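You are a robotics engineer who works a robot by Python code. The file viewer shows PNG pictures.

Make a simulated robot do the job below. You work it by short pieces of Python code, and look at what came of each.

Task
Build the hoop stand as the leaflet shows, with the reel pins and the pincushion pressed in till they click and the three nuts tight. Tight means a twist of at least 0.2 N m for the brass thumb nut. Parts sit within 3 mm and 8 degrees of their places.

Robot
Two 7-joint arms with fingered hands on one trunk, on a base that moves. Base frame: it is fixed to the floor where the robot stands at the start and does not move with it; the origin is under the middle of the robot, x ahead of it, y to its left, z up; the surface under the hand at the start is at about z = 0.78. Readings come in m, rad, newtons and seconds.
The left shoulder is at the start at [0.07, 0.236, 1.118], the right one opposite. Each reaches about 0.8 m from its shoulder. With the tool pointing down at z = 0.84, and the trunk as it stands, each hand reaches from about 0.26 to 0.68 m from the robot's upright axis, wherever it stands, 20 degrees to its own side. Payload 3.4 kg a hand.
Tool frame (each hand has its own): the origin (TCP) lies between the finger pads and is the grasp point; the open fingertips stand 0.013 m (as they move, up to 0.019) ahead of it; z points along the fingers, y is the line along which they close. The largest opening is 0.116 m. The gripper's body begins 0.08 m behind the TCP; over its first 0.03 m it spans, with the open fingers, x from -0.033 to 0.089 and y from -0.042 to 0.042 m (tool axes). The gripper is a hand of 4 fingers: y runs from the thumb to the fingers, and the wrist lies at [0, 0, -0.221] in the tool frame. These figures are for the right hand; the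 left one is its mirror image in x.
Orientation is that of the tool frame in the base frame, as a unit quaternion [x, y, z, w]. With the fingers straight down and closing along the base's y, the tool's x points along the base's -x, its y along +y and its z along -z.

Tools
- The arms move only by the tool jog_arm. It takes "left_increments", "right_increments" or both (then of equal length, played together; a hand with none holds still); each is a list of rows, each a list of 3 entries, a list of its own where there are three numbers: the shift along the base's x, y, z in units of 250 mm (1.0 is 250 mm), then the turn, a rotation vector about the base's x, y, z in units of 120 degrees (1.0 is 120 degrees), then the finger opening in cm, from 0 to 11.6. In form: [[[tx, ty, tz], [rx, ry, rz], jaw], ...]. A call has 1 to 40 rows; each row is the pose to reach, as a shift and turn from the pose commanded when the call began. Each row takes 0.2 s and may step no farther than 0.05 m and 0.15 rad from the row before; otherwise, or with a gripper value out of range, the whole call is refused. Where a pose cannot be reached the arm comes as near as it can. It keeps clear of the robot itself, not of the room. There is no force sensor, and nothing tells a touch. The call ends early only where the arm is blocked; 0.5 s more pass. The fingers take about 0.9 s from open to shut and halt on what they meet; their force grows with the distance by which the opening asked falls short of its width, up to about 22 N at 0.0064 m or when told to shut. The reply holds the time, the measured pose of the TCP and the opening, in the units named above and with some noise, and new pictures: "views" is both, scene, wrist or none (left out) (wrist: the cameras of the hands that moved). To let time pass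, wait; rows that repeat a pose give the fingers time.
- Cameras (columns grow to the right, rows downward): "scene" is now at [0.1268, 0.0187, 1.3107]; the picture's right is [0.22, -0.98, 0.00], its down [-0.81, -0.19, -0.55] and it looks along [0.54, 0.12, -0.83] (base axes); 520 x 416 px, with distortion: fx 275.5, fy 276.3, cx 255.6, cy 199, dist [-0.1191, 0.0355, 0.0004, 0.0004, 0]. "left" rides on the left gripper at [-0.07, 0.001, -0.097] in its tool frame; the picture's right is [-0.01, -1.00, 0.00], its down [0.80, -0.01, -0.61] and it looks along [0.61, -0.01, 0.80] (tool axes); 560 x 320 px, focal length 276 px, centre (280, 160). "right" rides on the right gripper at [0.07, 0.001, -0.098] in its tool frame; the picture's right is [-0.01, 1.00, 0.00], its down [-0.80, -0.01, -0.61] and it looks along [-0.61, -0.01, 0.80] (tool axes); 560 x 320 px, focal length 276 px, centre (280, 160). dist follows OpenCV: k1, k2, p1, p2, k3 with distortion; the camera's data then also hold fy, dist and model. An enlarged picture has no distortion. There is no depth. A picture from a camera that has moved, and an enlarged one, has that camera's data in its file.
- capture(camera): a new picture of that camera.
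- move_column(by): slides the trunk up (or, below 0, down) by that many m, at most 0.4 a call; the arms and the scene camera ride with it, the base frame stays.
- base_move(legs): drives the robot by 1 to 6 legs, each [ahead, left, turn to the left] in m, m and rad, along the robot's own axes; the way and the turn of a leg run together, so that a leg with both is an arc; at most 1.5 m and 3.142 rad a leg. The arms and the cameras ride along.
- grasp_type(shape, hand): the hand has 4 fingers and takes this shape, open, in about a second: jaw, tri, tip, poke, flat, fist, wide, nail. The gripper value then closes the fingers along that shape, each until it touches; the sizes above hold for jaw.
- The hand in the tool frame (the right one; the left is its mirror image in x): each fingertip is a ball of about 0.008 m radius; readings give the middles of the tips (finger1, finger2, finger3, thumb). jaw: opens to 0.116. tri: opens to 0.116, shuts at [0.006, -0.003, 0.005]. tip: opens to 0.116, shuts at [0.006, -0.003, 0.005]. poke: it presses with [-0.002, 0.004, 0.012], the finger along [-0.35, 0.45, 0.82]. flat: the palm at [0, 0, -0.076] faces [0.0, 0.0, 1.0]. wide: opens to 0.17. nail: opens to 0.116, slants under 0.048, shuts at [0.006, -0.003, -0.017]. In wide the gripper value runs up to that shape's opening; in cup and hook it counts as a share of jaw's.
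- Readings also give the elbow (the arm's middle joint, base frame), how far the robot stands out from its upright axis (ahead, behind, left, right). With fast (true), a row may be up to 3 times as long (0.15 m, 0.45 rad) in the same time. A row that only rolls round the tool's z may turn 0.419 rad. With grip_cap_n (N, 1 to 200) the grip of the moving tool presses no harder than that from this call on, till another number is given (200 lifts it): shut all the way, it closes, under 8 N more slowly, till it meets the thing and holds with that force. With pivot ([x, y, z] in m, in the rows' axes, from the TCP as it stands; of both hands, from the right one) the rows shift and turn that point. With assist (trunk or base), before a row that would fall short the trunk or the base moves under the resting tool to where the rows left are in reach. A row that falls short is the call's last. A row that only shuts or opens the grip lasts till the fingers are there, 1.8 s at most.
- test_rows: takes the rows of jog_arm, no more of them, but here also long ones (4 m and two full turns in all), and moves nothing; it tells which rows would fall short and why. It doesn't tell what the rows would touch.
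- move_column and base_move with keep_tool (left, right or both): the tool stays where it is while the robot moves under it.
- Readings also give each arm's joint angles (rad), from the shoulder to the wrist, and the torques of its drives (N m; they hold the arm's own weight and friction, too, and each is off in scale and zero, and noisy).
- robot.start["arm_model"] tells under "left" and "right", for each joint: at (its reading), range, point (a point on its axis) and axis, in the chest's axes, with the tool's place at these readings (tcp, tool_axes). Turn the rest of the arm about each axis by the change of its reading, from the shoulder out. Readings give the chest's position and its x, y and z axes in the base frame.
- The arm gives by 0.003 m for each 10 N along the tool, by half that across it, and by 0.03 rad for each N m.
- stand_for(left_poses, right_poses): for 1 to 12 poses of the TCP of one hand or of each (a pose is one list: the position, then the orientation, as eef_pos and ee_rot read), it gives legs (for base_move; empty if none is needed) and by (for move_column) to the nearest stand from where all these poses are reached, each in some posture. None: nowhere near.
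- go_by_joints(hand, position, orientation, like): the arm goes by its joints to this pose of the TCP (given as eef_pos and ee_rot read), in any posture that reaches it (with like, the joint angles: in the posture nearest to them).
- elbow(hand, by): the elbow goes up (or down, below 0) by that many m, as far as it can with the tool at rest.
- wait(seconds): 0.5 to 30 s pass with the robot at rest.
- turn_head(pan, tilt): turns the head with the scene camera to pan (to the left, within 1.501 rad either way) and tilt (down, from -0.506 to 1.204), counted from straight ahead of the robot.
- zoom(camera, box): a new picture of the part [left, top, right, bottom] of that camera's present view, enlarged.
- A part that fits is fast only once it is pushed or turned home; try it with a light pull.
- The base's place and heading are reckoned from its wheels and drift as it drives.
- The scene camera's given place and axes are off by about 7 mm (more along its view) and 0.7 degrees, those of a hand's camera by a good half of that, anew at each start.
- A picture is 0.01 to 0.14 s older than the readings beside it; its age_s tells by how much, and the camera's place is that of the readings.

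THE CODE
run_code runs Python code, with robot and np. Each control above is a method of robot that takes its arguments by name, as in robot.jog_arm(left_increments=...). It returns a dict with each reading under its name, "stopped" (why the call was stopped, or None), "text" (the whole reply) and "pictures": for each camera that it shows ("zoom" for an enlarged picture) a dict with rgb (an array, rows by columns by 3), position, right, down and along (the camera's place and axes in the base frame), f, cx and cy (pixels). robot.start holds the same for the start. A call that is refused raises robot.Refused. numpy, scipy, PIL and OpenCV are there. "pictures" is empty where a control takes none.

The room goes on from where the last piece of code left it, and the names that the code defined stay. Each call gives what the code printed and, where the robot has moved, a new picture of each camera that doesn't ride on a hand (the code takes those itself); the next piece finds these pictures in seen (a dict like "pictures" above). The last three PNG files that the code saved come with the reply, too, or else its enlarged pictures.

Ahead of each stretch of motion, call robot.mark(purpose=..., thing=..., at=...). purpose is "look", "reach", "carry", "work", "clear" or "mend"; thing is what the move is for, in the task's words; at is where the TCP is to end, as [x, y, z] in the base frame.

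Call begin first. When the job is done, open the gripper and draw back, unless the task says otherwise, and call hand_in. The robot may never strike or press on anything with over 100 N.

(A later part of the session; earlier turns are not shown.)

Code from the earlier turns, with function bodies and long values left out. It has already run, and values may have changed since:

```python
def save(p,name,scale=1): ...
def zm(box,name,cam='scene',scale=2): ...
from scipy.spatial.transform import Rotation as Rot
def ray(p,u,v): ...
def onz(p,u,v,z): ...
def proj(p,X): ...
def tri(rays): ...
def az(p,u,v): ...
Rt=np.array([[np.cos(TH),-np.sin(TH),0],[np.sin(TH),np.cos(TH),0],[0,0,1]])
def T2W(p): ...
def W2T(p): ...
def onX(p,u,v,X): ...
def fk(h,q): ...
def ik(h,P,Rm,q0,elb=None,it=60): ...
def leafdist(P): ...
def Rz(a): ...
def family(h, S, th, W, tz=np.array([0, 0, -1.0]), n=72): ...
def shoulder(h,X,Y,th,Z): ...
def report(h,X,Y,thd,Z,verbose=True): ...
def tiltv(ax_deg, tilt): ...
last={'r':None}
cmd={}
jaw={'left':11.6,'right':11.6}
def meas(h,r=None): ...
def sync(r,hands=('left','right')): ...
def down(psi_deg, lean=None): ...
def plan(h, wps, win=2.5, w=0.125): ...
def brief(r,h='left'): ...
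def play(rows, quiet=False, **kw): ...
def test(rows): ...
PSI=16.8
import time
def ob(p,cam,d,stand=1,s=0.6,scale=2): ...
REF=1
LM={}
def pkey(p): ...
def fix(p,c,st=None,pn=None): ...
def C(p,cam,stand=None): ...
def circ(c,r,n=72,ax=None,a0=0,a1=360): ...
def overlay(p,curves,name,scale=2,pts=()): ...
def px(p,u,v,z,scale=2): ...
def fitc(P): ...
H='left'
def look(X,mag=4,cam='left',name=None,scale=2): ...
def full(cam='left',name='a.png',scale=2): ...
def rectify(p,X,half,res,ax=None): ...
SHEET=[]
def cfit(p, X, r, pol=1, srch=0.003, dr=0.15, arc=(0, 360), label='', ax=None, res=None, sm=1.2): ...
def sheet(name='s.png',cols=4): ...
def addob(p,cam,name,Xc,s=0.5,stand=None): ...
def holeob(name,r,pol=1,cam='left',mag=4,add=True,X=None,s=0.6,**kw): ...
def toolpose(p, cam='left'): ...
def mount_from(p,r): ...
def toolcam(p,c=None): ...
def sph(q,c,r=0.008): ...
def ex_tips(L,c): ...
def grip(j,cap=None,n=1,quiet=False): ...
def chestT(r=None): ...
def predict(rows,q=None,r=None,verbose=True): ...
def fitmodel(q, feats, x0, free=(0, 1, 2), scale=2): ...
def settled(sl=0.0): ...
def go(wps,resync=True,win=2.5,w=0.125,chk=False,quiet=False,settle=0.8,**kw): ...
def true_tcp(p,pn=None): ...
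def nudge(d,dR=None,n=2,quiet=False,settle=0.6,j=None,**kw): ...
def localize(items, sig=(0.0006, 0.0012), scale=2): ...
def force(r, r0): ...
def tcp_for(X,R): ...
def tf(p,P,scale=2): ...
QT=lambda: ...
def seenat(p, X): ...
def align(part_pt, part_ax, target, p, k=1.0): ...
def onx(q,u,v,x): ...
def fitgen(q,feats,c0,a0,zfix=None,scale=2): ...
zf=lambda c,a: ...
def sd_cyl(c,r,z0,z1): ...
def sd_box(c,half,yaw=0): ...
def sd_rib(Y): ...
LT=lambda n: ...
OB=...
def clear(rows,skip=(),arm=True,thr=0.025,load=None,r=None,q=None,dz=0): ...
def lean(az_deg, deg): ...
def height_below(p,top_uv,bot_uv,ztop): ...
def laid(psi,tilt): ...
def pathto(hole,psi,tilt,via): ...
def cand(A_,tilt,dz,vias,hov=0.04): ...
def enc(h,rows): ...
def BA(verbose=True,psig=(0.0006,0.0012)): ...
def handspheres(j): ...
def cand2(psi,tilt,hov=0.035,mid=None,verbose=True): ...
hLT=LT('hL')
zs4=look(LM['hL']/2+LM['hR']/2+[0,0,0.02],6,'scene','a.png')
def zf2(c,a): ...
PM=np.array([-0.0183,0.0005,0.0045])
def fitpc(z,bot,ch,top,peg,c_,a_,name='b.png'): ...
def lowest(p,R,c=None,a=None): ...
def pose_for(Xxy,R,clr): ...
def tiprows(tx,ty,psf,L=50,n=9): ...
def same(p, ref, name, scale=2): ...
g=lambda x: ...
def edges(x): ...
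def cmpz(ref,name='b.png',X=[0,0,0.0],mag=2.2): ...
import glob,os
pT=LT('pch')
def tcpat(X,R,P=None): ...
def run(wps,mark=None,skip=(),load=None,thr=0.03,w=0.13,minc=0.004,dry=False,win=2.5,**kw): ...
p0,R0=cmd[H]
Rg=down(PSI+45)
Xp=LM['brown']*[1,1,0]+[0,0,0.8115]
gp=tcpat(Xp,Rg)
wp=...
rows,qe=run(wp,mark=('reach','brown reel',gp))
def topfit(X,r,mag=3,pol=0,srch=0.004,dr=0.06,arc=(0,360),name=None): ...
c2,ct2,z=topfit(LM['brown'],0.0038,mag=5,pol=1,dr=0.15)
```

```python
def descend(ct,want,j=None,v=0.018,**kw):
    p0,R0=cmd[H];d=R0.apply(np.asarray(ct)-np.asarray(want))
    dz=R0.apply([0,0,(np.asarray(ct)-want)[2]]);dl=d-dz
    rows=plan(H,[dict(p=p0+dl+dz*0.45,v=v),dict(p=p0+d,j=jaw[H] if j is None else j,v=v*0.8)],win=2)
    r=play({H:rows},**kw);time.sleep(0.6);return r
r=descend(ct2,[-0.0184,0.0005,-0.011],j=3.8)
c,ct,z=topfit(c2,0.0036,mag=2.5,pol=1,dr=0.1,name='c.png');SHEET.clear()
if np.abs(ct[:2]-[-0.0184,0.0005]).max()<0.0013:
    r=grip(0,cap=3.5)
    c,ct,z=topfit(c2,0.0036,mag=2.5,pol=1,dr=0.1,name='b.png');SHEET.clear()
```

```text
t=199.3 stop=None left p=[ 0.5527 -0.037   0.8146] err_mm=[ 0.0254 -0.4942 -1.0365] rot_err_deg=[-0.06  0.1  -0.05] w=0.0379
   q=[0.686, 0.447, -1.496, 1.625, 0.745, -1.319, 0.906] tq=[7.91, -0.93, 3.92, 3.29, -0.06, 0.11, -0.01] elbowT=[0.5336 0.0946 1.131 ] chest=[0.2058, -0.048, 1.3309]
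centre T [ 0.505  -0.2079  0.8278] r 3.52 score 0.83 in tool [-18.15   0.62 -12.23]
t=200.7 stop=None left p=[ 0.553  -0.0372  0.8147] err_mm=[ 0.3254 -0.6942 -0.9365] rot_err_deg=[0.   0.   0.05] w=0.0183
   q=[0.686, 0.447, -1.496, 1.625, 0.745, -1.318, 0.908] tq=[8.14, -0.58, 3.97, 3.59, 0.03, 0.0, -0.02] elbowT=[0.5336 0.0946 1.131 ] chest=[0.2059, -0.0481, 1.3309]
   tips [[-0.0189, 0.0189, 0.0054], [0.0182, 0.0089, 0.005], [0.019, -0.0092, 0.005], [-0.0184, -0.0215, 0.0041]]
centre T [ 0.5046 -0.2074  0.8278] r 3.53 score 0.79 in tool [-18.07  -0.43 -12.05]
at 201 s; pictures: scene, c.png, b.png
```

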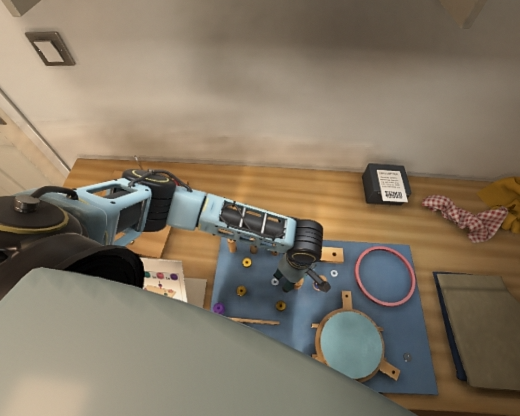

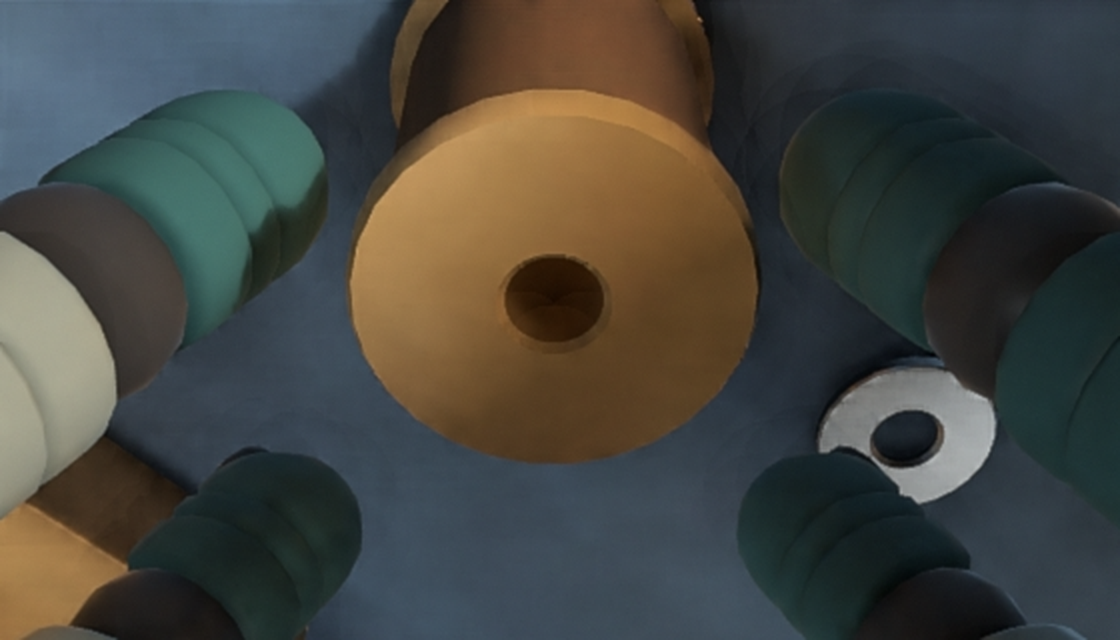

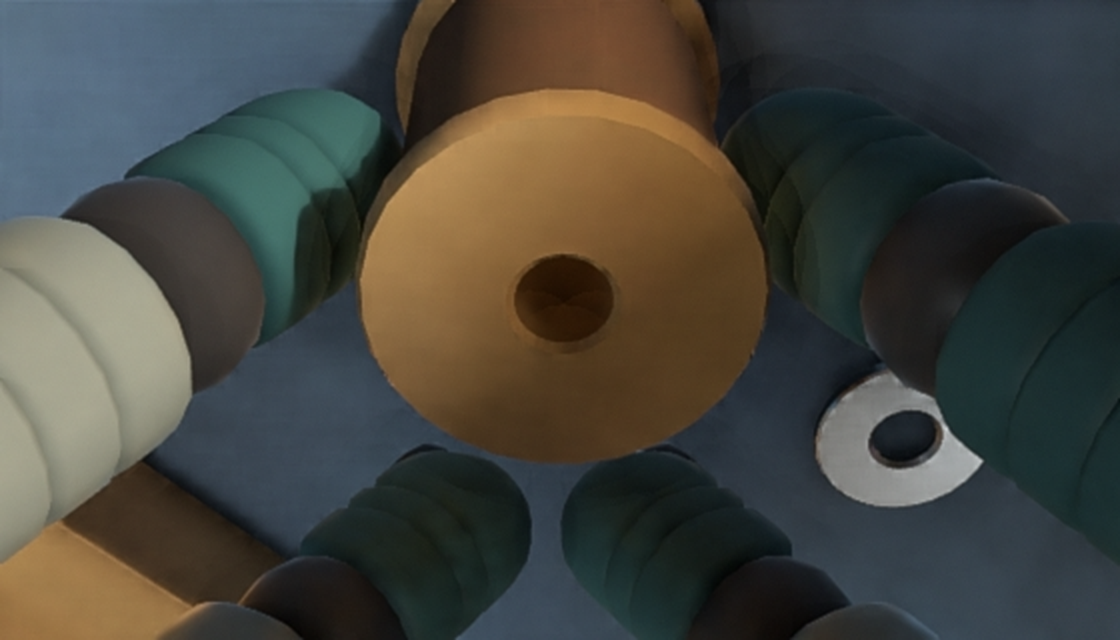

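```python
Cs=C(zs4,'scene',REF)
for nm,t_,c_ in (('hL',(349,331),(438,410)),('hR',(612,376),(689,452))):
    a=px(Cs,*t_,LM[nm][2]+0.0553);b=px(Cs,*c_,LM[nm][2]+0.008);print(nm,(a-b)@Rt*1000,(b-LM[nm])@Rt*1000)
zref=look(settled()[0]+settled()[1].apply([-0.018,0,0.01]),2.2,'left',None)
rtop=ct.copy();rbot=rtop+[0,0,0.0405]
RLOAD=np.array([[-0.018,0,0.017,0.016],[-0.018,0,0,0.015]])
del OB['brown']
p0,R0=cmd[H]
seat=tcpat(LM['hL']+[0,0,0.008],R0,rbot)
wp=[dict(p=p0+[0,0,0.05],v=0.02),dict(p=T2W([0.58,-0.10,0.925]),v=0.04),dict(p=T2W([0.63,0.12,0.975]),v=0.04),dict(p=T2W([0.62,0.28,0.975]),v=0.04),dict(p=seat+[0,0,0.047+0.055],v=0.03)]
rows,qe=run(wp,load=RLOAD,dry=True);clear([(seat+[0,0,0.04],R0,2.6),(seat,R0,2.6),(seat,R0,4.0)],q=qe,skip=('pinL','collarL'))
```

```text
hL [ 0.2042  0.1403 47.3   ] [-1.5109 -2.1096  8.    ]
hR [-0.1846  0.2244 47.3   ] [-1.2612 -2.3268  8.    ]
21 rows; mat 0mm(load,0), table 7mm(load,0), blue 22mm(f-11,0), sp3 25mm(f11,4), rodR 25mm(load,14), holder 27mm(f11,0)
   ik err 0.0 joint margin 0.3 end q [ 0.73  1.96 -1.64  1.73  1.83 -0.69 -0.71] elbow [0.4064 0.3403 1.3883]
every row is in reach
3 rows; plate 24mm(f-1-1,2)
   ik err 0.0 joint margin 0.74 end q [ 0.69  1.64 -1.82  1.45  1.93 -0.48 -0.77] elbow [0.458  0.3283 1.3218]
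at 201 s; pictures: scene, 670_zoom.png
```

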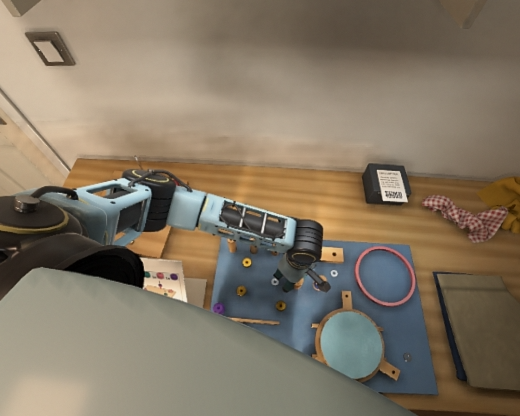

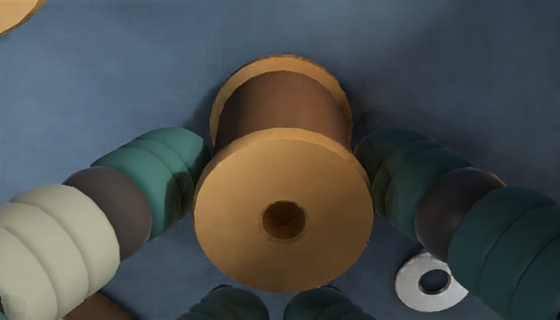

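```python
wp=[dict(p=p0+[0,0,0.05],v=0.02),dict(p=T2W([0.58,-0.10,0.925]),v=0.04),dict(p=T2W([0.63,0.12,0.975]),v=0.04),dict(p=T2W([0.625,0.26,0.972]),v=0.04),dict(p=seat+[0,0,0.047+0.042],v=0.03),dict(p=seat+[0,0,0.047+0.018],v=0.015)]
rows,qe=run(wp,load=RLOAD,mark=('carry','brown reel',seat))
zz=cmpz(zref,'b.png',[-0.018,0,0.01])
z=look(LM['hL']+[0,0,0.008],4,'left','c.png');print(seenat(z,LM['hL']+[0,0,0.008]))
zs=look(LM['hL']+[0,0,0.06],6,'scene','a.png')
```

```text
23 rows; mat 0mm(load,0), table 6mm(load,0), pinL 13mm(load,22), blue 22mm(f-11,0), rodR 24mm(load,14), sp3 25mm(f11,4), holder 27mm(f11,0)
   ik err 0.0 joint margin 0.3 end q [ 0.7   1.85 -1.7   1.65  1.84 -0.61 -0.71] elbow [0.426  0.3385 1.3669]
t=206.4 stop=None left p=[0.48   0.5128 0.8991] err_mm=[ 1.4696 -0.6218 -1.0717] rot_err_deg=[ 0.27 -0.24  0.21] w=0.0172
   q=[0.709, 1.852, -1.707, 1.663, 1.81, -0.593, -0.682] tq=[0.91, 9.09, 3.5, -1.0, -0.08, 0.02, 0.03] elbowT=[0.4261 0.3399 1.3666] chest=[0.2047, -0.045, 1.332]
[562.781  323.1003]
at 206 s; pictures: scene, b.png, c.png, a.png
```

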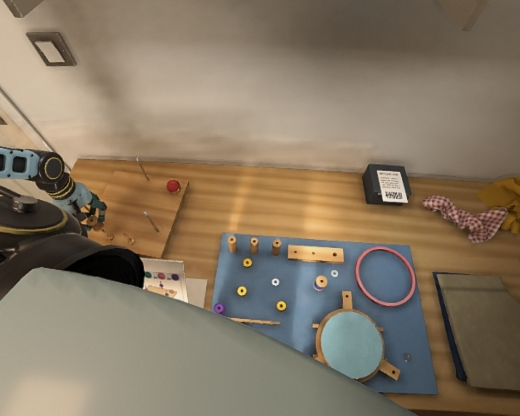

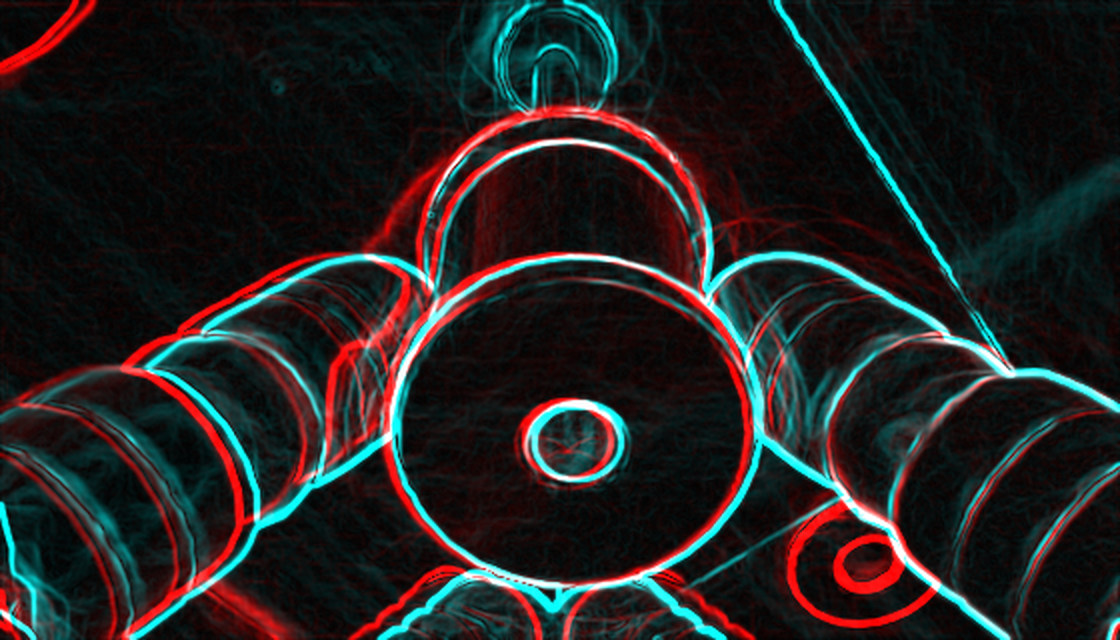

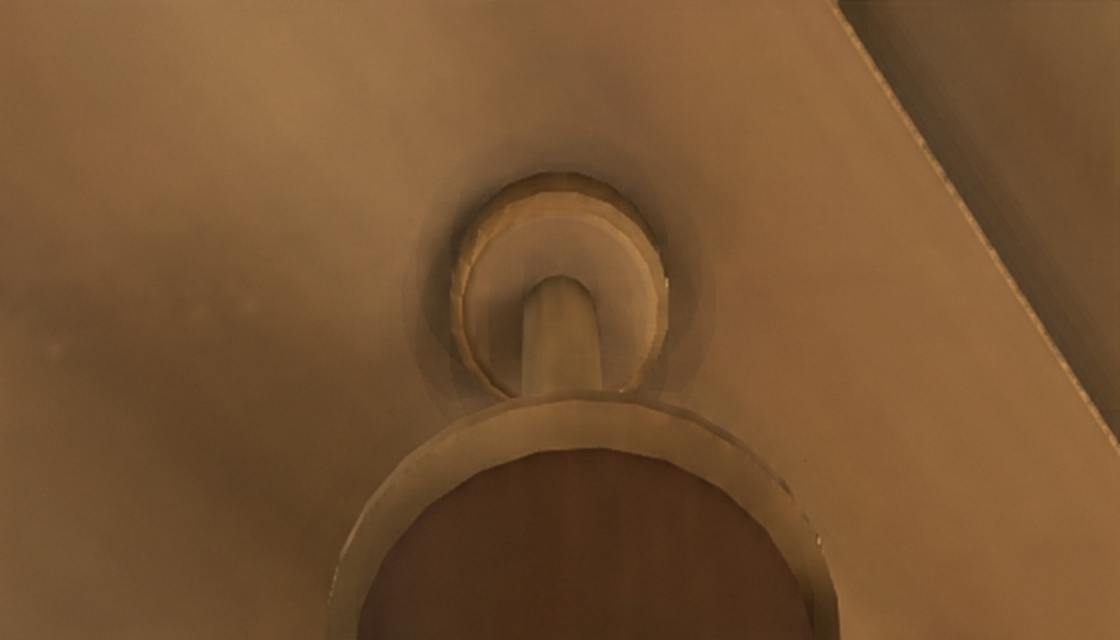

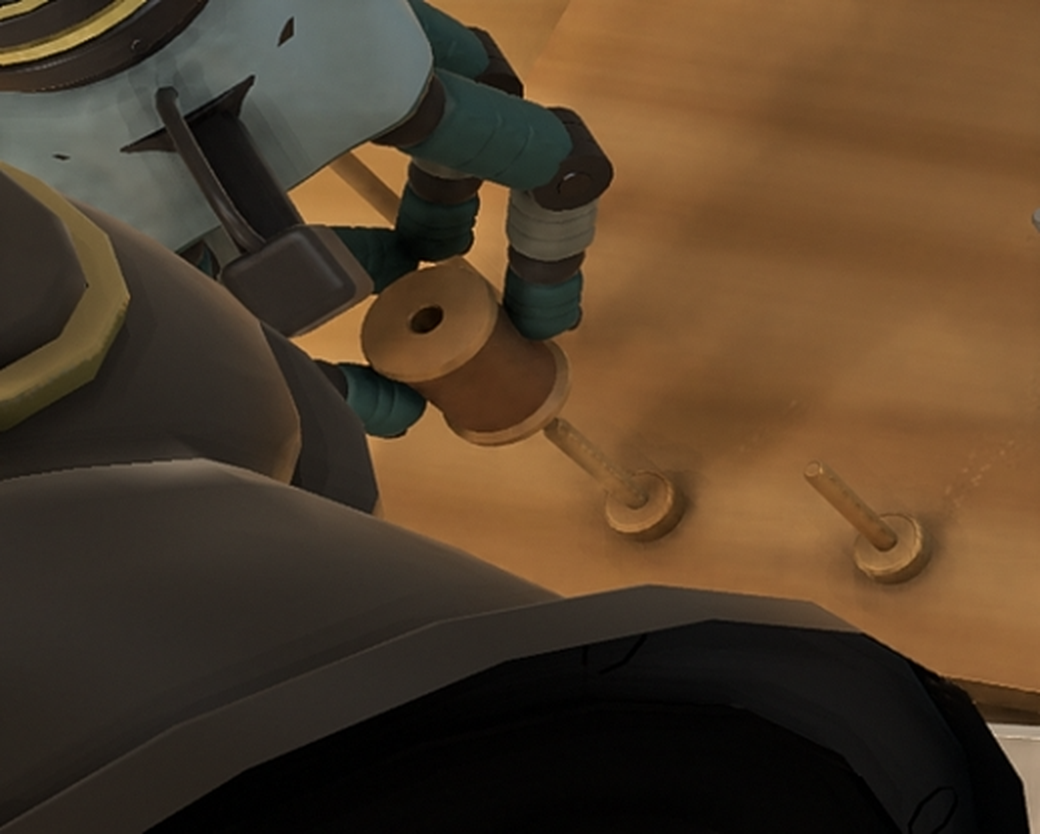

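```python
def tfit(z,X,r,pol=0,arc=(0,360),srch=0.002,dr=0.05,**kw):
    arcs=arc if isinstance(arc[0],(tuple,list)) else [arc]
    c,rr,sc=cfit(toolcam(z),np.asarray(X,float),r,pol,srch=srch,dr=dr,arc=[(a-PSI,b-PSI) for a,b in arcs],**kw);return c,rr,sc
def reelpose(zz,top):
    a,ra,sa=tfit(zz,top,0.00355,1,dr=0.06)
    b,rb,sb=tfit(zz,top+[0,0,0.036],0.0125,1,arc=(105,255),dr=0.04)
    return a,b,ra,rb
a0_,b0_,ra,rb=reelpose(zref,rtop);a1_,b1_,ra1,rb1=reelpose(zz,rtop);sheet('a.png')
print(a0_*1000,b0_*1000,ra,rb);print(a1_*1000,b1_*1000,ra1,rb1)
# at the grasp the reel stood plumb; carry over the changes
ax=(b1_-a1_)-(b0_-a0_)+[0,0,0.036];ax/=np.linalg.norm(ax);rb_=a1_+ax*0.0405;print(ax,rb_*1000)
tp,tR=localize([(z,LM['hL']+[0,0,0.008],(559.5,311.5))])
print('offset',(tp+tR.apply(rb_)-LM['hL']-[0,0,0.0553])*1000)
d,dR=align(rb_,ax,LM['hL']+[0,0,0.0553+0.004],z);print(d,np.degrees(dR))
```

```text
[-18.0778  -0.4189 -12.0487] [-16.629   -0.5633  23.9513] 0.0035277688539657767 0.013762084354310372
[-17.9083  -1.2312 -12.0487] [-17.3765  -0.9283  23.9513] 0.0035166872989492587 0.013037904720744614
[-0.0255  0.0124  0.9996] [-18.9396  -0.7282  28.435 ]
pose error mm/mrad [ 0.13  0.72  0.19  0.57 -0.12  0.04] res [0.1 0.3]
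offset [-1.0705  0.3332 16.0559]
[ 0.0012 -0.0011 -0.0117] [1.5021 0.1787 0.    ]
at 206 s; pictures: a.png
```

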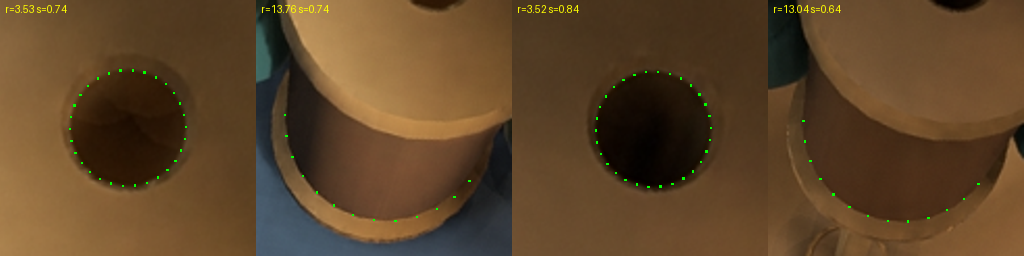

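```python
def reelpose(zz,top):
    a,ra,sa=tfit(zz,top,0.00353,1,dr=0)
    b,rb,sb=tfit(zz,top+[0,0,0.036],0.013,1,arc=(115,245),dr=0)
    return a,b
def reelnow(zz,zref,top):
    a0_,b0_=reelpose(zref,top);a1_,b1_=reelpose(zz,top);SHEET.clear()
    ax=(b1_-a1_)-(b0_-a0_)+[0,0,0.036];ax/=np.linalg.norm(ax);rb_=a1_+ax*0.0405;print('axis',ax,'bottom',rb_*1000);return rb_,ax
rb_,ax=reelnow(zz,zref,rtop)
d,dR=align(rb_,ax,LM['hL']+[0,0,0.0553+0.004],z);print(d,np.degrees(dR))
p0,R0=cmd[H];Rn=Rot.from_rotvec(dR)*R0
r=play({H:[(p0+d*[0.8,0.8,0.35],Rn,0),(p0+d*[1,1,0.75],Rn,0),(p0+d,Rn,0)]});time.sleep(0.6);r_free=r
zz=look(settled()[0]+settled()[1].apply([-0.018,0,0.01]),2.2,'left',None);rb_,ax=reelnow(zz,zref,rtop)
def collar(nm,arc=(120,240)):
    z=look(LM[nm]+[0,0,0.008],4,'left','c.png');tp,tR=true_tcp(z,np.zeros(6))
    X=tR.inv().apply(LM[nm]+[0,0,0.008]-tp)
    c,rr,sc=tfit(z,X,0.003,1,arc=arc,dr=0,srch=0.002)
    return z,c
z,cc=collar('hL');sheet('a.png');print(cc*1000,seenat(z,LM['hL']+[0,0,0.008]),(proj(toolcam(z),cc)+.5)*2-.5)
```

```text
axis [-0.0042  0.0055  1.    ] bottom [-18.0838  -1.0085  28.4503]
[ 0.0011 -0.0013 -0.012 ] [0.241  0.4025 0.    ]
t=207.3 stop=None left p=[0.4805 0.5118 0.888 ] err_mm=[ 0.8535 -0.2815 -0.1274] rot_err_deg=[-0.22  0.01  0.05] w=0.0172
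   q=[0.702, 1.815, -1.719, 1.634, 1.815, -0.583, -0.681] tq=[0.93, 9.21, 3.08, -1.24, -0.09, 0.06, 0.02] elbowT=[0.4296 0.3424 1.3605] chest=[0.2047, -0.0449, 1.332]
axis [-0.0041  0.005   1.    ] bottom [-18.0793  -1.0242  28.4504]
[-16.2942  -0.3276  81.3389] [562.885  321.4601] [566.7677 313.4093]
at 207 s; pictures: scene, c.png, a.png
```

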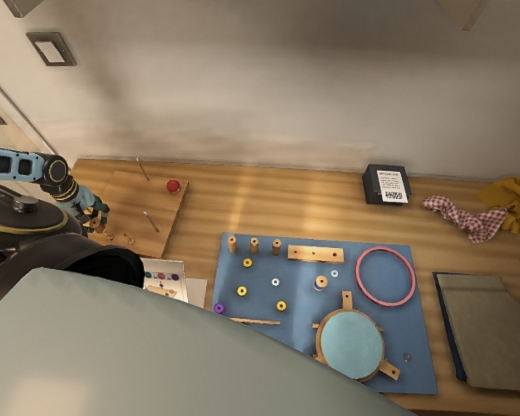

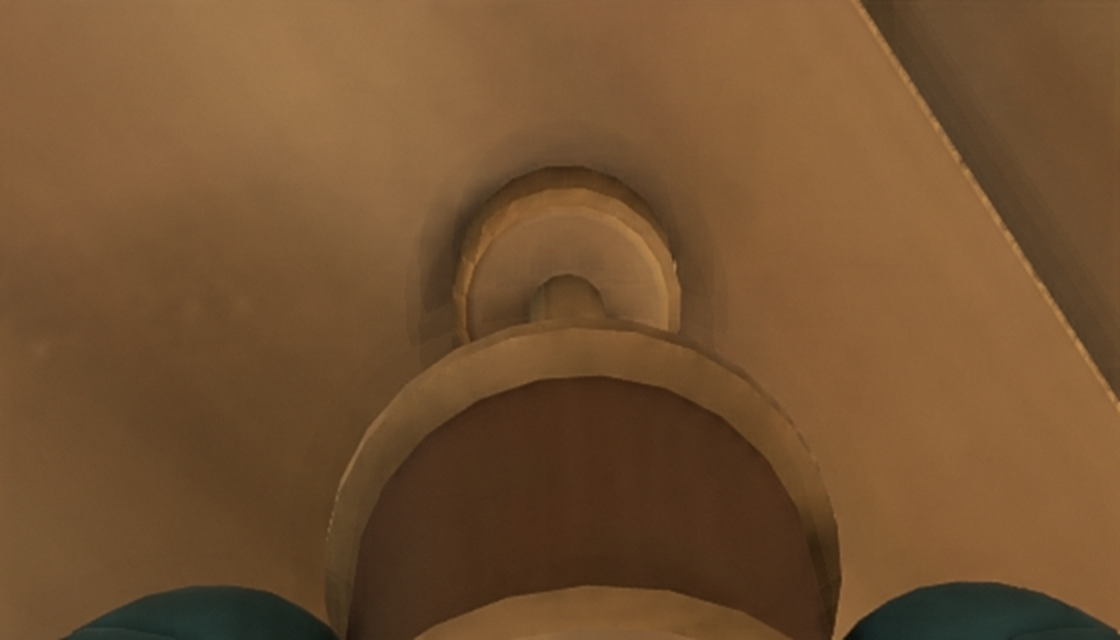

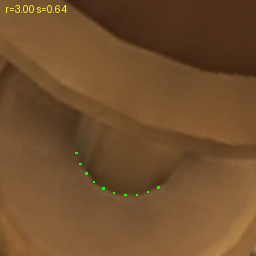

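```python
def offs(z,cc,X,top,pt):
    tp,tR=localize([(z,X,(proj(toolcam(z),cc)+.5)*2-.5)])
    o=tp+tR.apply(pt)-top;print('offset mm (world)',(o*1000).round(2),'(tool)',(tR.inv().apply(o)*1000).round(2),'axis',tR.apply(ax).round(4));return o
o=offs(z,cc,LM['hL']+[0,0,0.008],LM['hL']+[0,0,0.0553],rb_)
```

```text
pose error mm/mrad [ 0.45  0.3   0.14  0.24 -0.33 -0.06] res [-0.1  0.2]
offset mm (world) [-1.27 -1.25  5.76] (tool) [-1.72 -0.55 -5.75] axis [-0.002  -0.0072 -1.    ]
at 207 s; pictures: none, as the robot has not moved
```

```python
p0,R0=cmd[H];dl=np.r_[-o[:2],0]
r=play({H:[(p0+dl+[0,0,-0.0015],R0,0),(p0+dl+[0,0,-0.005],R0,0),(p0+dl+[0,0,-0.011],R0,0),(p0+dl+[0,0,-0.020],R0,0)]});time.sleep(0.6)
print(force(r,r_free));zz=cmpz(zref,'b.png',[-0.018,0,0.01]);rb_,ax=reelnow(zz,zref,rtop);save(zz,'a.png',2)
```

```text
t=208.4 stop=None left p=[0.4797 0.5137 0.8695] err_mm=[-1.219   0.3733  1.3726] rot_err_deg=[-0.22  0.01  0.05] w=0.0172
   q=[0.693, 1.754, -1.747, 1.571, 1.845, -0.548, -0.703] tq=[1.21, 9.43, 3.06, -1.14, -0.08, 0.07, 0.01] elbowT=[0.4418 0.3396 1.3487] chest=[0.205, -0.0449, 1.3321]
[ 0.1771  0.3778 -1.287 ]
axis [-0.0599  0.0043  0.9982] bottom [-19.275   -1.034   28.3782]
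at 208 s; pictures: scene, b.png, a.png
```

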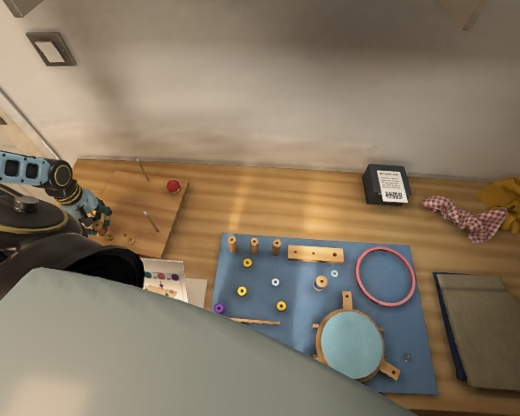

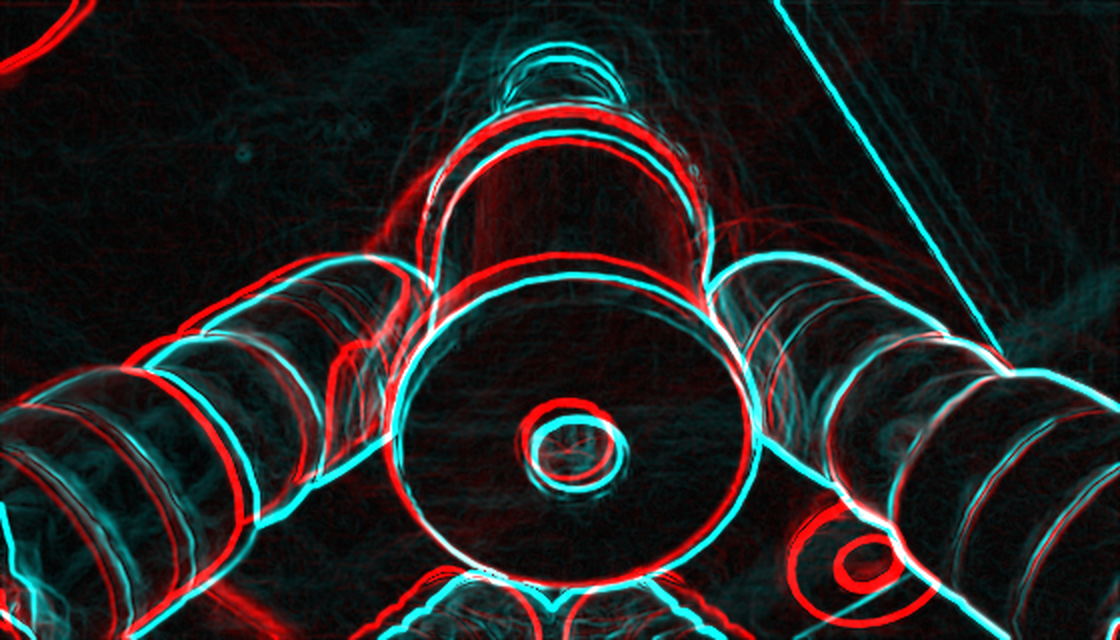

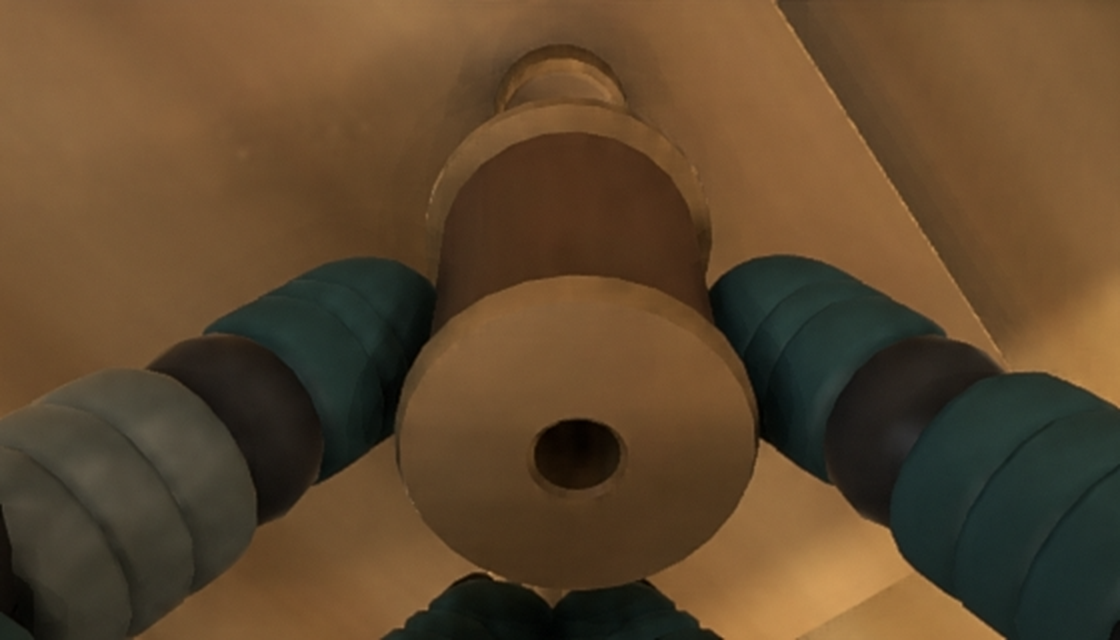

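```python
p0,R0=cmd[H];dl=R0.apply([-0.001,0,0]);zt=LM['hL'][2]+0.008+0.0285+0.0005
dz=zt-p0[2]
r=play({H:[(p0+dl+[0,0,dz*k],R0,0) for k in (0.2,0.5,0.8,1.0)]});time.sleep(0.4)
print(force(r,r_free));zz=cmpz(zref,'b.png',[-0.018,0,0.01])
robot.mark(purpose='clear',thing='brown reel',at=[float(x) for x in cmd[H][0]+[0,0,0.06]])
r=grip(4.2);time.sleep(0.3)
zz=look(settled()[0]+settled()[1].apply([-0.018,0,0.01]),2.2,'left','a.png')
zs=look(LM['hL']+[0,0,0.04],6,'scene','c.png')
```

```text
t=209.6 stop=None left p=[0.4819 0.5114 0.8359] err_mm=[ 1.4535 -1.0454  0.1799] rot_err_deg=[-0.22  0.01  0.05] w=0.0172
   q=[0.668, 1.644, -1.791, 1.466, 1.906, -0.483, -0.742] tq=[1.74, 9.66, 2.47, -1.98, -0.03, 0.2, -0.04] elbowT=[0.4609 0.3325 1.3258] chest=[0.2047, -0.0451, 1.3321]
[-0.623  -1.605   0.9649]
t=210.8 stop=None left p=[0.4817 0.5119 0.8357] err_mm=[ 1.2535 -0.5454 -0.0201] rot_err_deg=[-0.22  0.01  0.05] w=0.0429
   q=[0.668, 1.644, -1.791, 1.464, 1.906, -0.482, -0.74] tq=[2.06, 9.76, 2.53, -1.16, -0.02, -0.02, 0.0] elbowT=[0.4609 0.3325 1.3258] chest=[0.2048, -0.045, 1.332]
   tips [[-0.0184, 0.0288, 0.0055], [0.0193, 0.0277, 0.0046], [0.0187, -0.0284, 0.0047], [-0.019, -0.0303, 0.0044]]
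at 211 s; pictures: scene, b.png, a.png, c.png
```

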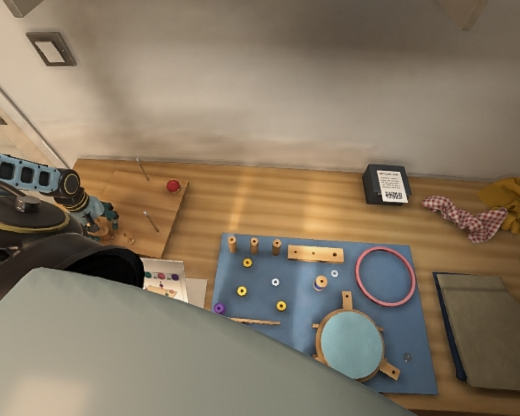

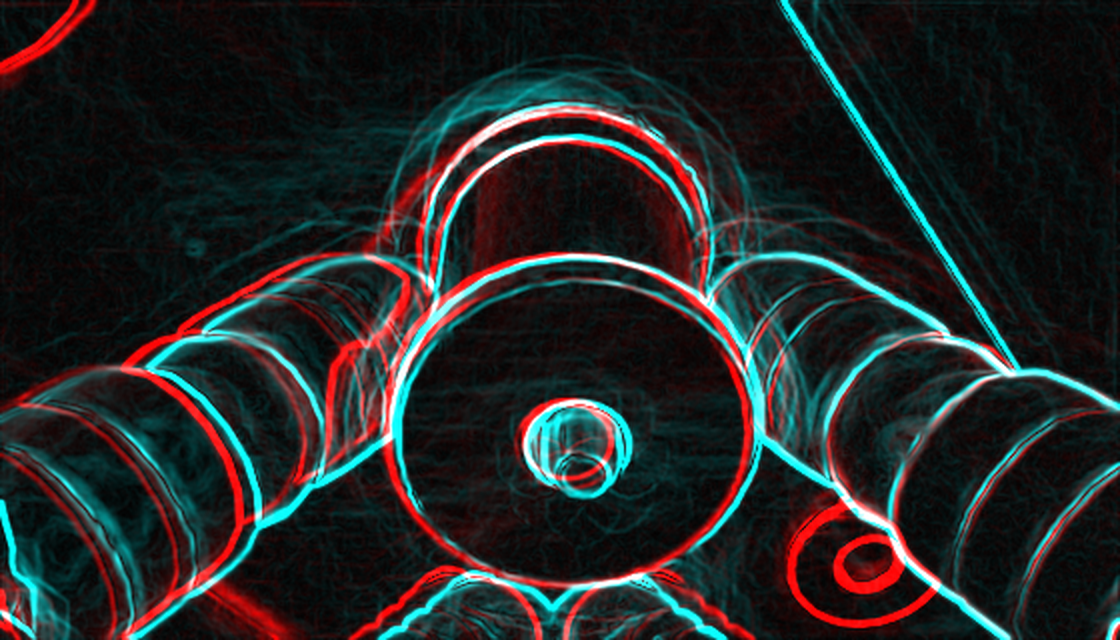

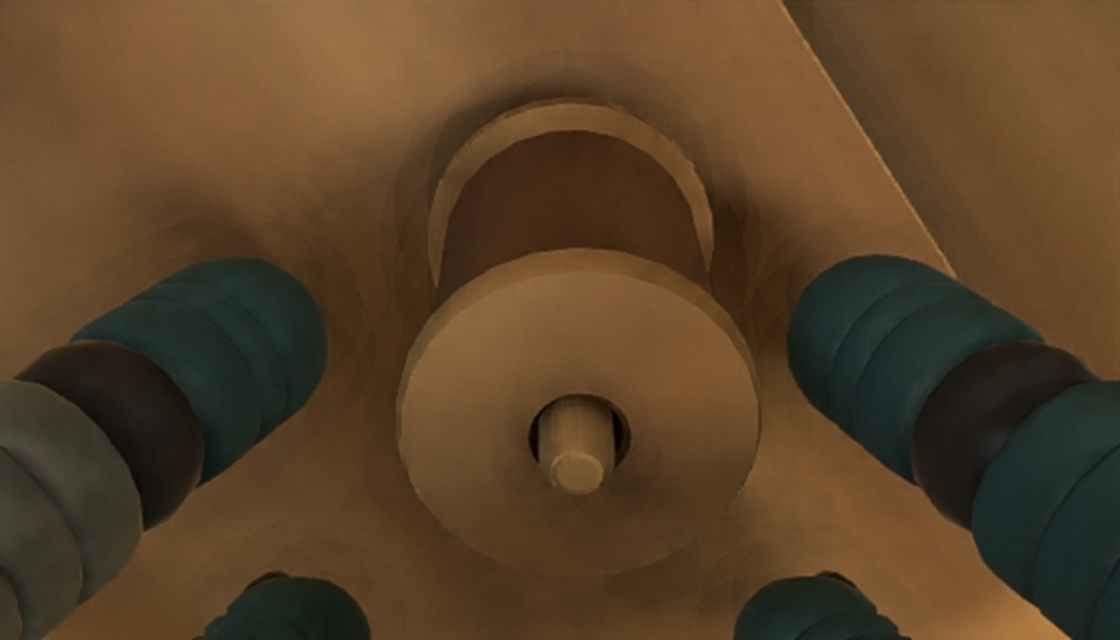

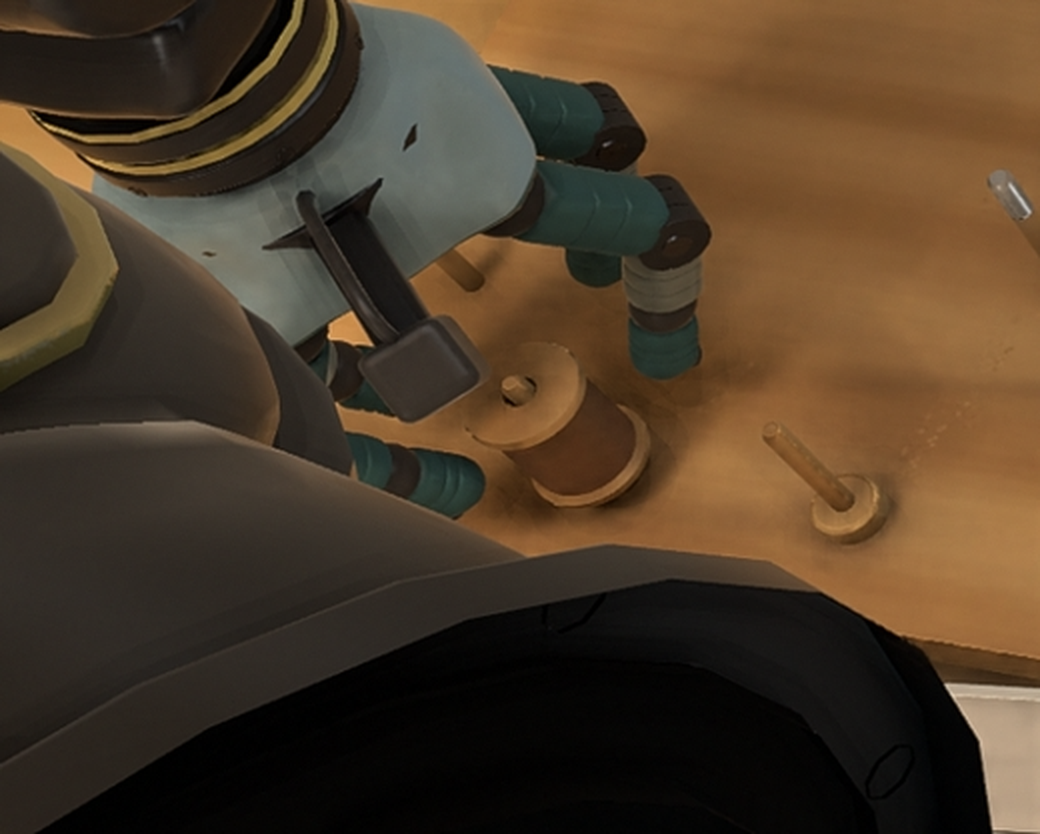

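```python
OB['reelL']=sd_cyl(hLT[:2],0.015,0.806,0.847)
q0=np.array(last['r']['left_joint angles'])
for ps in (0,10,20,30,90,100):
    Rh=down(PSI+ps);seat=tcpat(LM['hR']+[0,0,0.008],Rh,[-0.0175,0,0.0285]);print(ps,end=' ')
    clear([(seat+[0,0,h],Rh,4.0) for h in (0.1,0.07,0.04,0.02,0)],q=q0,skip=('pinR','collarR','plate'),thr=0.035)
LM['blue'][2]=0.827
for ps in (10,20,45):
    Rg=down(PSI+ps);gp=tcpat(LM['blue']*[1,1,0]+[0,0,0.8115],Rg);print(ps,end=' ');clear([(gp,Rg,4.2),(gp,Rg,0)],q=np.array([0.686, 0.447, -1.496, 1.625, 0.745, -1.319, 0.906]),skip=('blue',))
```

```text
0 5 rows; rodR 6mm(f11,2), reelL 9mm(f-1-1,4), pinL 15mm(f-1-1,4), collarL 34mm(f-1-1,4)
   ik err 0.0 joint margin 0.54 end q [ 0.67  1.63 -1.72  1.7   1.44 -0.53 -0.99] elbow [0.4623 0.3294 1.3205]
10 5 rows; reelL 10mm(f1-1,4), rodR 12mm(f11,2), pinL 17mm(f1-1,4), collarL 34mm(f1-1,4)
   ik err 0.0 joint margin 0.55 end q [ 0.67  1.63 -1.72  1.7   1.45 -0.53 -0.83] elbow [0.4618 0.3297 1.321 ]
20 5 rows; reelL 4mm(f1-1,4), pinL 9mm(f1-1,4), rodR 19mm(f-11,2), collarL 28mm(f1-1,4)
   ik err 0.0 joint margin 0.55 end q [ 0.67  1.63 -1.72  1.69  1.46 -0.52 -0.67] elbow [0.4612 0.33   1.3217]
30 5 rows; reelL -1mm(f1-1,4), pinL 4mm(f1-1,4), rodR 17mm(f-11,2), collarL 24mm(f1-1,4)
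   ik err 0.0 joint margin 0.55 end q [ 0.67  1.64 -1.73  1.69  1.47 -0.51 -0.51] elbow [0.4605 0.3304 1.3224]
90 5 rows; reelL 15mm(f11,4), rodR 23mm(cam,4), pinL 27mm(f11,3), collarL 30mm(f11,4)
   ik err 0.0 joint margin 0.53 end q [ 0.62  1.67 -1.73  1.71  1.47 -0.47  0.53] elbow [0.4559 0.3327 1.3289]
100 5 rows; reelL 9mm(f11,4), rodR 15mm(cam,4), pinL 21mm(f11,3), collarL 25mm(f11,4)
   ik err 0.0 joint margin 0.52 end q [ 0.61  1.67 -1.73  1.72  1.45 -0.46  0.72] elbow [0.4552 0.333  1.3299]
10 2 rows; holder 17mm(f11,0), mat 17mm(f-1-1,0), table 23mm(f-1-1,0)
   ik err 0.0 joint margin 0.6 end q [ 0.82  0.2  -1.59  1.33  0.88 -1.26  0.29] elbow [0.5355 0.0206 1.1464]
20 2 rows; holder 14mm(f11,0), mat 17mm(f-1-1,0), table 23mm(f-1-1,0)
   ik err 0.0 joint margin 0.61 end q [ 0.8   0.21 -1.56  1.35  0.85 -1.28  0.46] elbow [0.5328 0.0253 1.1422]
45 2 rows; holder 13mm(f11,0), mat 17mm(f-1-1,0), table 23mm(f-1-1,0)
   ik err 0.0 joint margin 0.63 end q [ 0.73  0.23 -1.48  1.39  0.77 -1.33  0.87] elbow [0.5233 0.0361 1.1304]
at 211 s; pictures: none, as the robot has not moved
```

```python
Rg=down(PSI+80);gp=tcpat(LM['blue']*[1,1,0]+[0,0,0.8115],Rg)
seat=tcpat(LM['hR']+[0,0,0.008],Rg,[-0.0175,0,0.0285])
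clear([(seat+[0,0,h],Rg,j) for h in (0.1,0.07,0.04,0.02,0) for j in (0,4.0)],q=q0,skip=('pinR','collarR','plate'),thr=0.035)
clear([(gp,Rg,4.2),(gp,Rg,0)],q=np.array([0.686, 0.447, -1.496, 1.625, 0.745, -1.319, 0.906]),skip=('blue',))
p0,R0=cmd[H]
wp=[dict(p=p0+[0,0,0.07],v=0.03),dict(p=T2W([0.62,0.28,0.955]),v=0.04),dict(p=T2W([0.625,0.15,0.955]),R=down(PSI+55),v=0.045),dict(p=T2W([0.55,-0.17,0.915]),R=Rg,v=0.045),dict(p=gp+[0,0,0.075],v=0.04),dict(p=gp+[0,0,0.045],v=0.025)]
rows,qe=run(wp,dry=True)
```

```text
10 rows; reelL 10mm(f1-1,8), pinL 22mm(f1-1,6), collarL 26mm(f1-1,8), rodR 32mm(cam,8)
   ik err 0.0 joint margin 0.54 end q [ 0.63  1.66 -1.73  1.71  1.48 -0.48  0.35] elbow [0.4566 0.3324 1.3278]
2 rows; leaf 10mm(elbow,1), mat 17mm(f-1-1,0), table 23mm(f-1-1,0), holder 24mm(f11,0)
   ik err 0.0 joint margin 0.62 end q [ 0.62  0.23 -1.37  1.43  0.66 -1.39  1.45] elbow [0.5054 0.0457 1.1139]
21 rows; reelL 2mm(f-1-1,0), pinL 14mm(f-1-1,0), rodR 23mm(f-11,6), blue 23mm(f-11,20), collarL 27mm(f-1-1,0), rodL 30mm(body,0)
   ik err 0.0 joint margin 0.3 end q [ 0.75  0.29 -1.45  1.58  0.79 -1.45  1.55] elbow [0.5344 0.0491 1.1383]
every row is in reach
at 211 s; pictures: scene
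```

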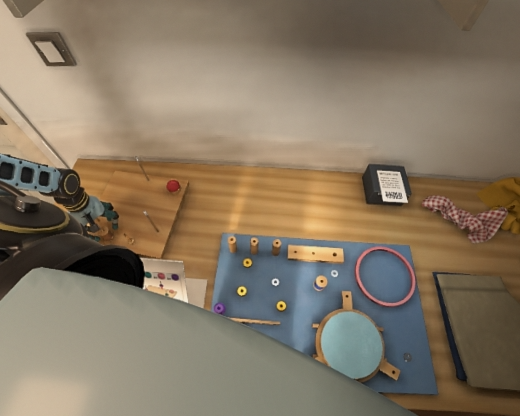

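```python
Rg=down(PSI+45);gp=tcpat(LM['blue']*[1,1,0]+[0,0,0.8115],Rg)
wp=[dict(p=p0+[0,0,0.07],v=0.03),dict(p=T2W([0.62,0.28,0.955]),v=0.04),dict(p=T2W([0.625,0.15,0.955]),v=0.045),dict(p=T2W([0.55,-0.17,0.915]),R=Rg,v=0.045),dict(p=gp+[0,0,0.075],v=0.04),dict(p=gp+[0,0,0.045],v=0.025)]
rows,qe=run(wp,mark=('reach','blue reel',gp))
c,ct,z=topfit(LM['blue'],0.015,name='c.png')
c2,ct2,z=topfit(LM['blue']-[0,0,0.0005],0.00353,mag=5,pol=1,dr=0.1);sheet('a.png')
clear([(gp,Rg,3.8)],skip=('blue',))
```

```text
21 rows; reelL 2mm(f-1-1,0), pinL 14mm(f-1-1,0), rodR 23mm(f-11,6), blue 23mm(f-11,20), collarL 27mm(f-1-1,0), rodL 30mm(body,0)
   ik err 0.0 joint margin 0.3 end q [ 0.78  0.28 -1.46  1.54  0.82 -1.43  0.92] elbow [0.5382 0.0439 1.143 ]
t=216.1 stop=None left p=[ 0.5681 -0.0941  0.8604] err_mm=[-1.4504 -0.4102 -0.6   ] rot_err_deg=[0.26 0.02 0.21] w=0.043
   q=[0.801, 0.286, -1.487, 1.566, 0.829, -1.433, 0.953] tq=[9.92, -1.43, 4.63, 3.55, 0.04, -0.05, -0.02] elbowT=[0.5421 0.0438 1.1425] chest=[0.206, -0.0483, 1.3317]
centre T [ 0.505  -0.2682  0.827 ] r 15.06 score 1.21 in tool [-18.4    2.07  35.49]
centre T [ 0.5055 -0.2678  0.8265] r 3.58 score 0.88 in tool [-17.73   2.11  35.99]
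1 rows; holder 14mm(f11,0), mat 17mm(f-1-1,0), table 23mm(f-1-1,0)
   ik err 0.0 joint margin 0.64 end q [ 0.75  0.24 -1.52  1.4   0.8  -1.31  0.89] elbow [0.5288 0.0344 1.1349]
at 216 s; pictures: scene, c.png, a.png
```

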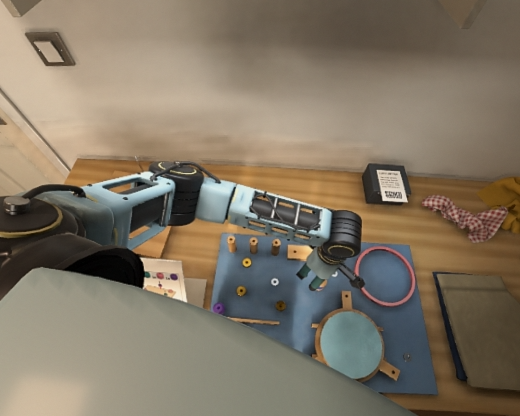

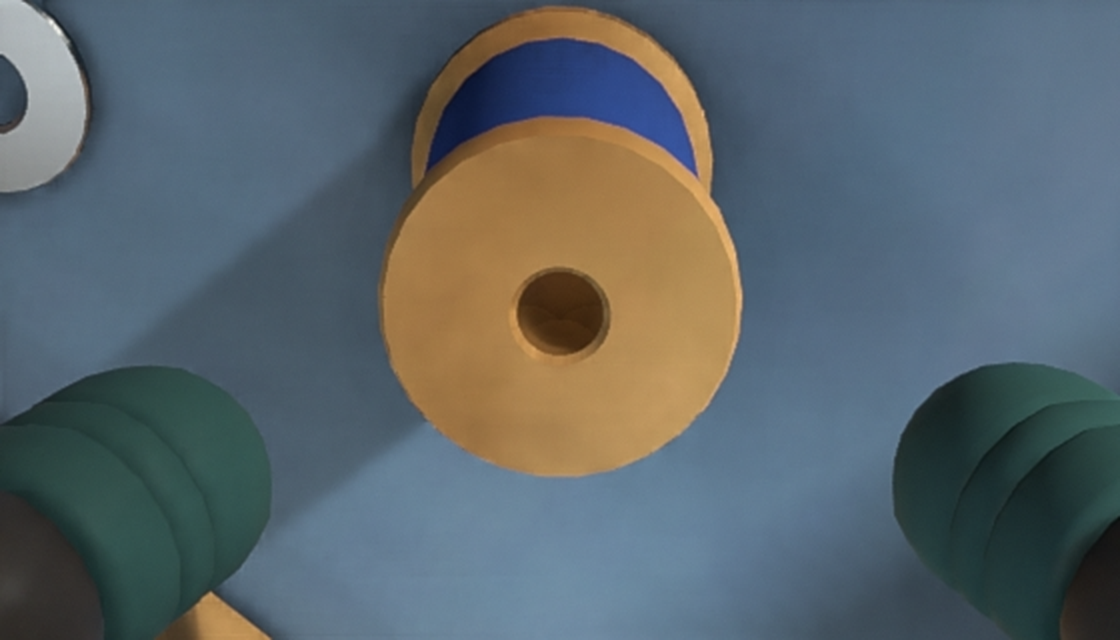

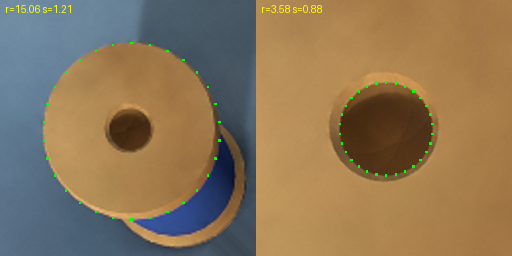

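```python
r=descend(ct2,[-0.0184,0.0003,-0.0105],j=3.8)
c,ct,z=topfit(c2,0.00353,mag=2.5,pol=1,dr=0.1,name='c.png');SHEET.clear()
if np.abs(ct[:2]-[-0.0184,0.0003]).max()<0.0015:
    r=grip(0,cap=3.5)
    c,ct,z=topfit(c2,0.00353,mag=2.5,pol=1,dr=0.1,name='b.png');SHEET.clear()
    zref=look(settled()[0]+settled()[1].apply([-0.018,0,0.01]),2.2,'left',None);rtop=ct.copy()
```

```text
t=217.5 stop=None left p=[ 0.571  -0.0948  0.8149] err_mm=[-0.4599 -0.8517  0.3938] rot_err_deg=[0.   0.   0.21] w=0.0381
   q=[0.747, 0.234, -1.511, 1.4, 0.787, -1.316, 0.897] tq=[8.7, -2.43, 3.85, 3.04, -0.06, 0.09, 0.01] elbowT=[0.5299 0.0363 1.1345] chest=[0.206, -0.0483, 1.3317]
centre T [ 0.5044 -0.2678  0.8265] r 3.54 score 0.89 in tool [-17.85  -0.84 -11.21]
t=218.9 stop=None left p=[ 0.5709 -0.0948  0.8148] err_mm=[-0.5599 -0.8517  0.2938] rot_err_deg=[-0.04 -0.16  0.21] w=0.0149
   q=[0.747, 0.234, -1.511, 1.4, 0.785, -1.314, 0.897] tq=[9.27, -2.13, 4.01, 3.29, 0.0, 0.05, -0.02] elbowT=[0.5255 0.0362 1.1351] chest=[0.2059, -0.0482, 1.3317]
   tips [[-0.0187, 0.0201, 0.0051], [0.0195, 0.0102, 0.005], [0.0186, -0.0095, 0.0056], [-0.019, -0.02, 0.0052]]
centre T [ 0.506  -0.2688  0.8265] r 3.54 score 0.88 in tool [-17.43   1.19 -11.32]
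at 219 s; pictures: scene, c.png, b.png
```

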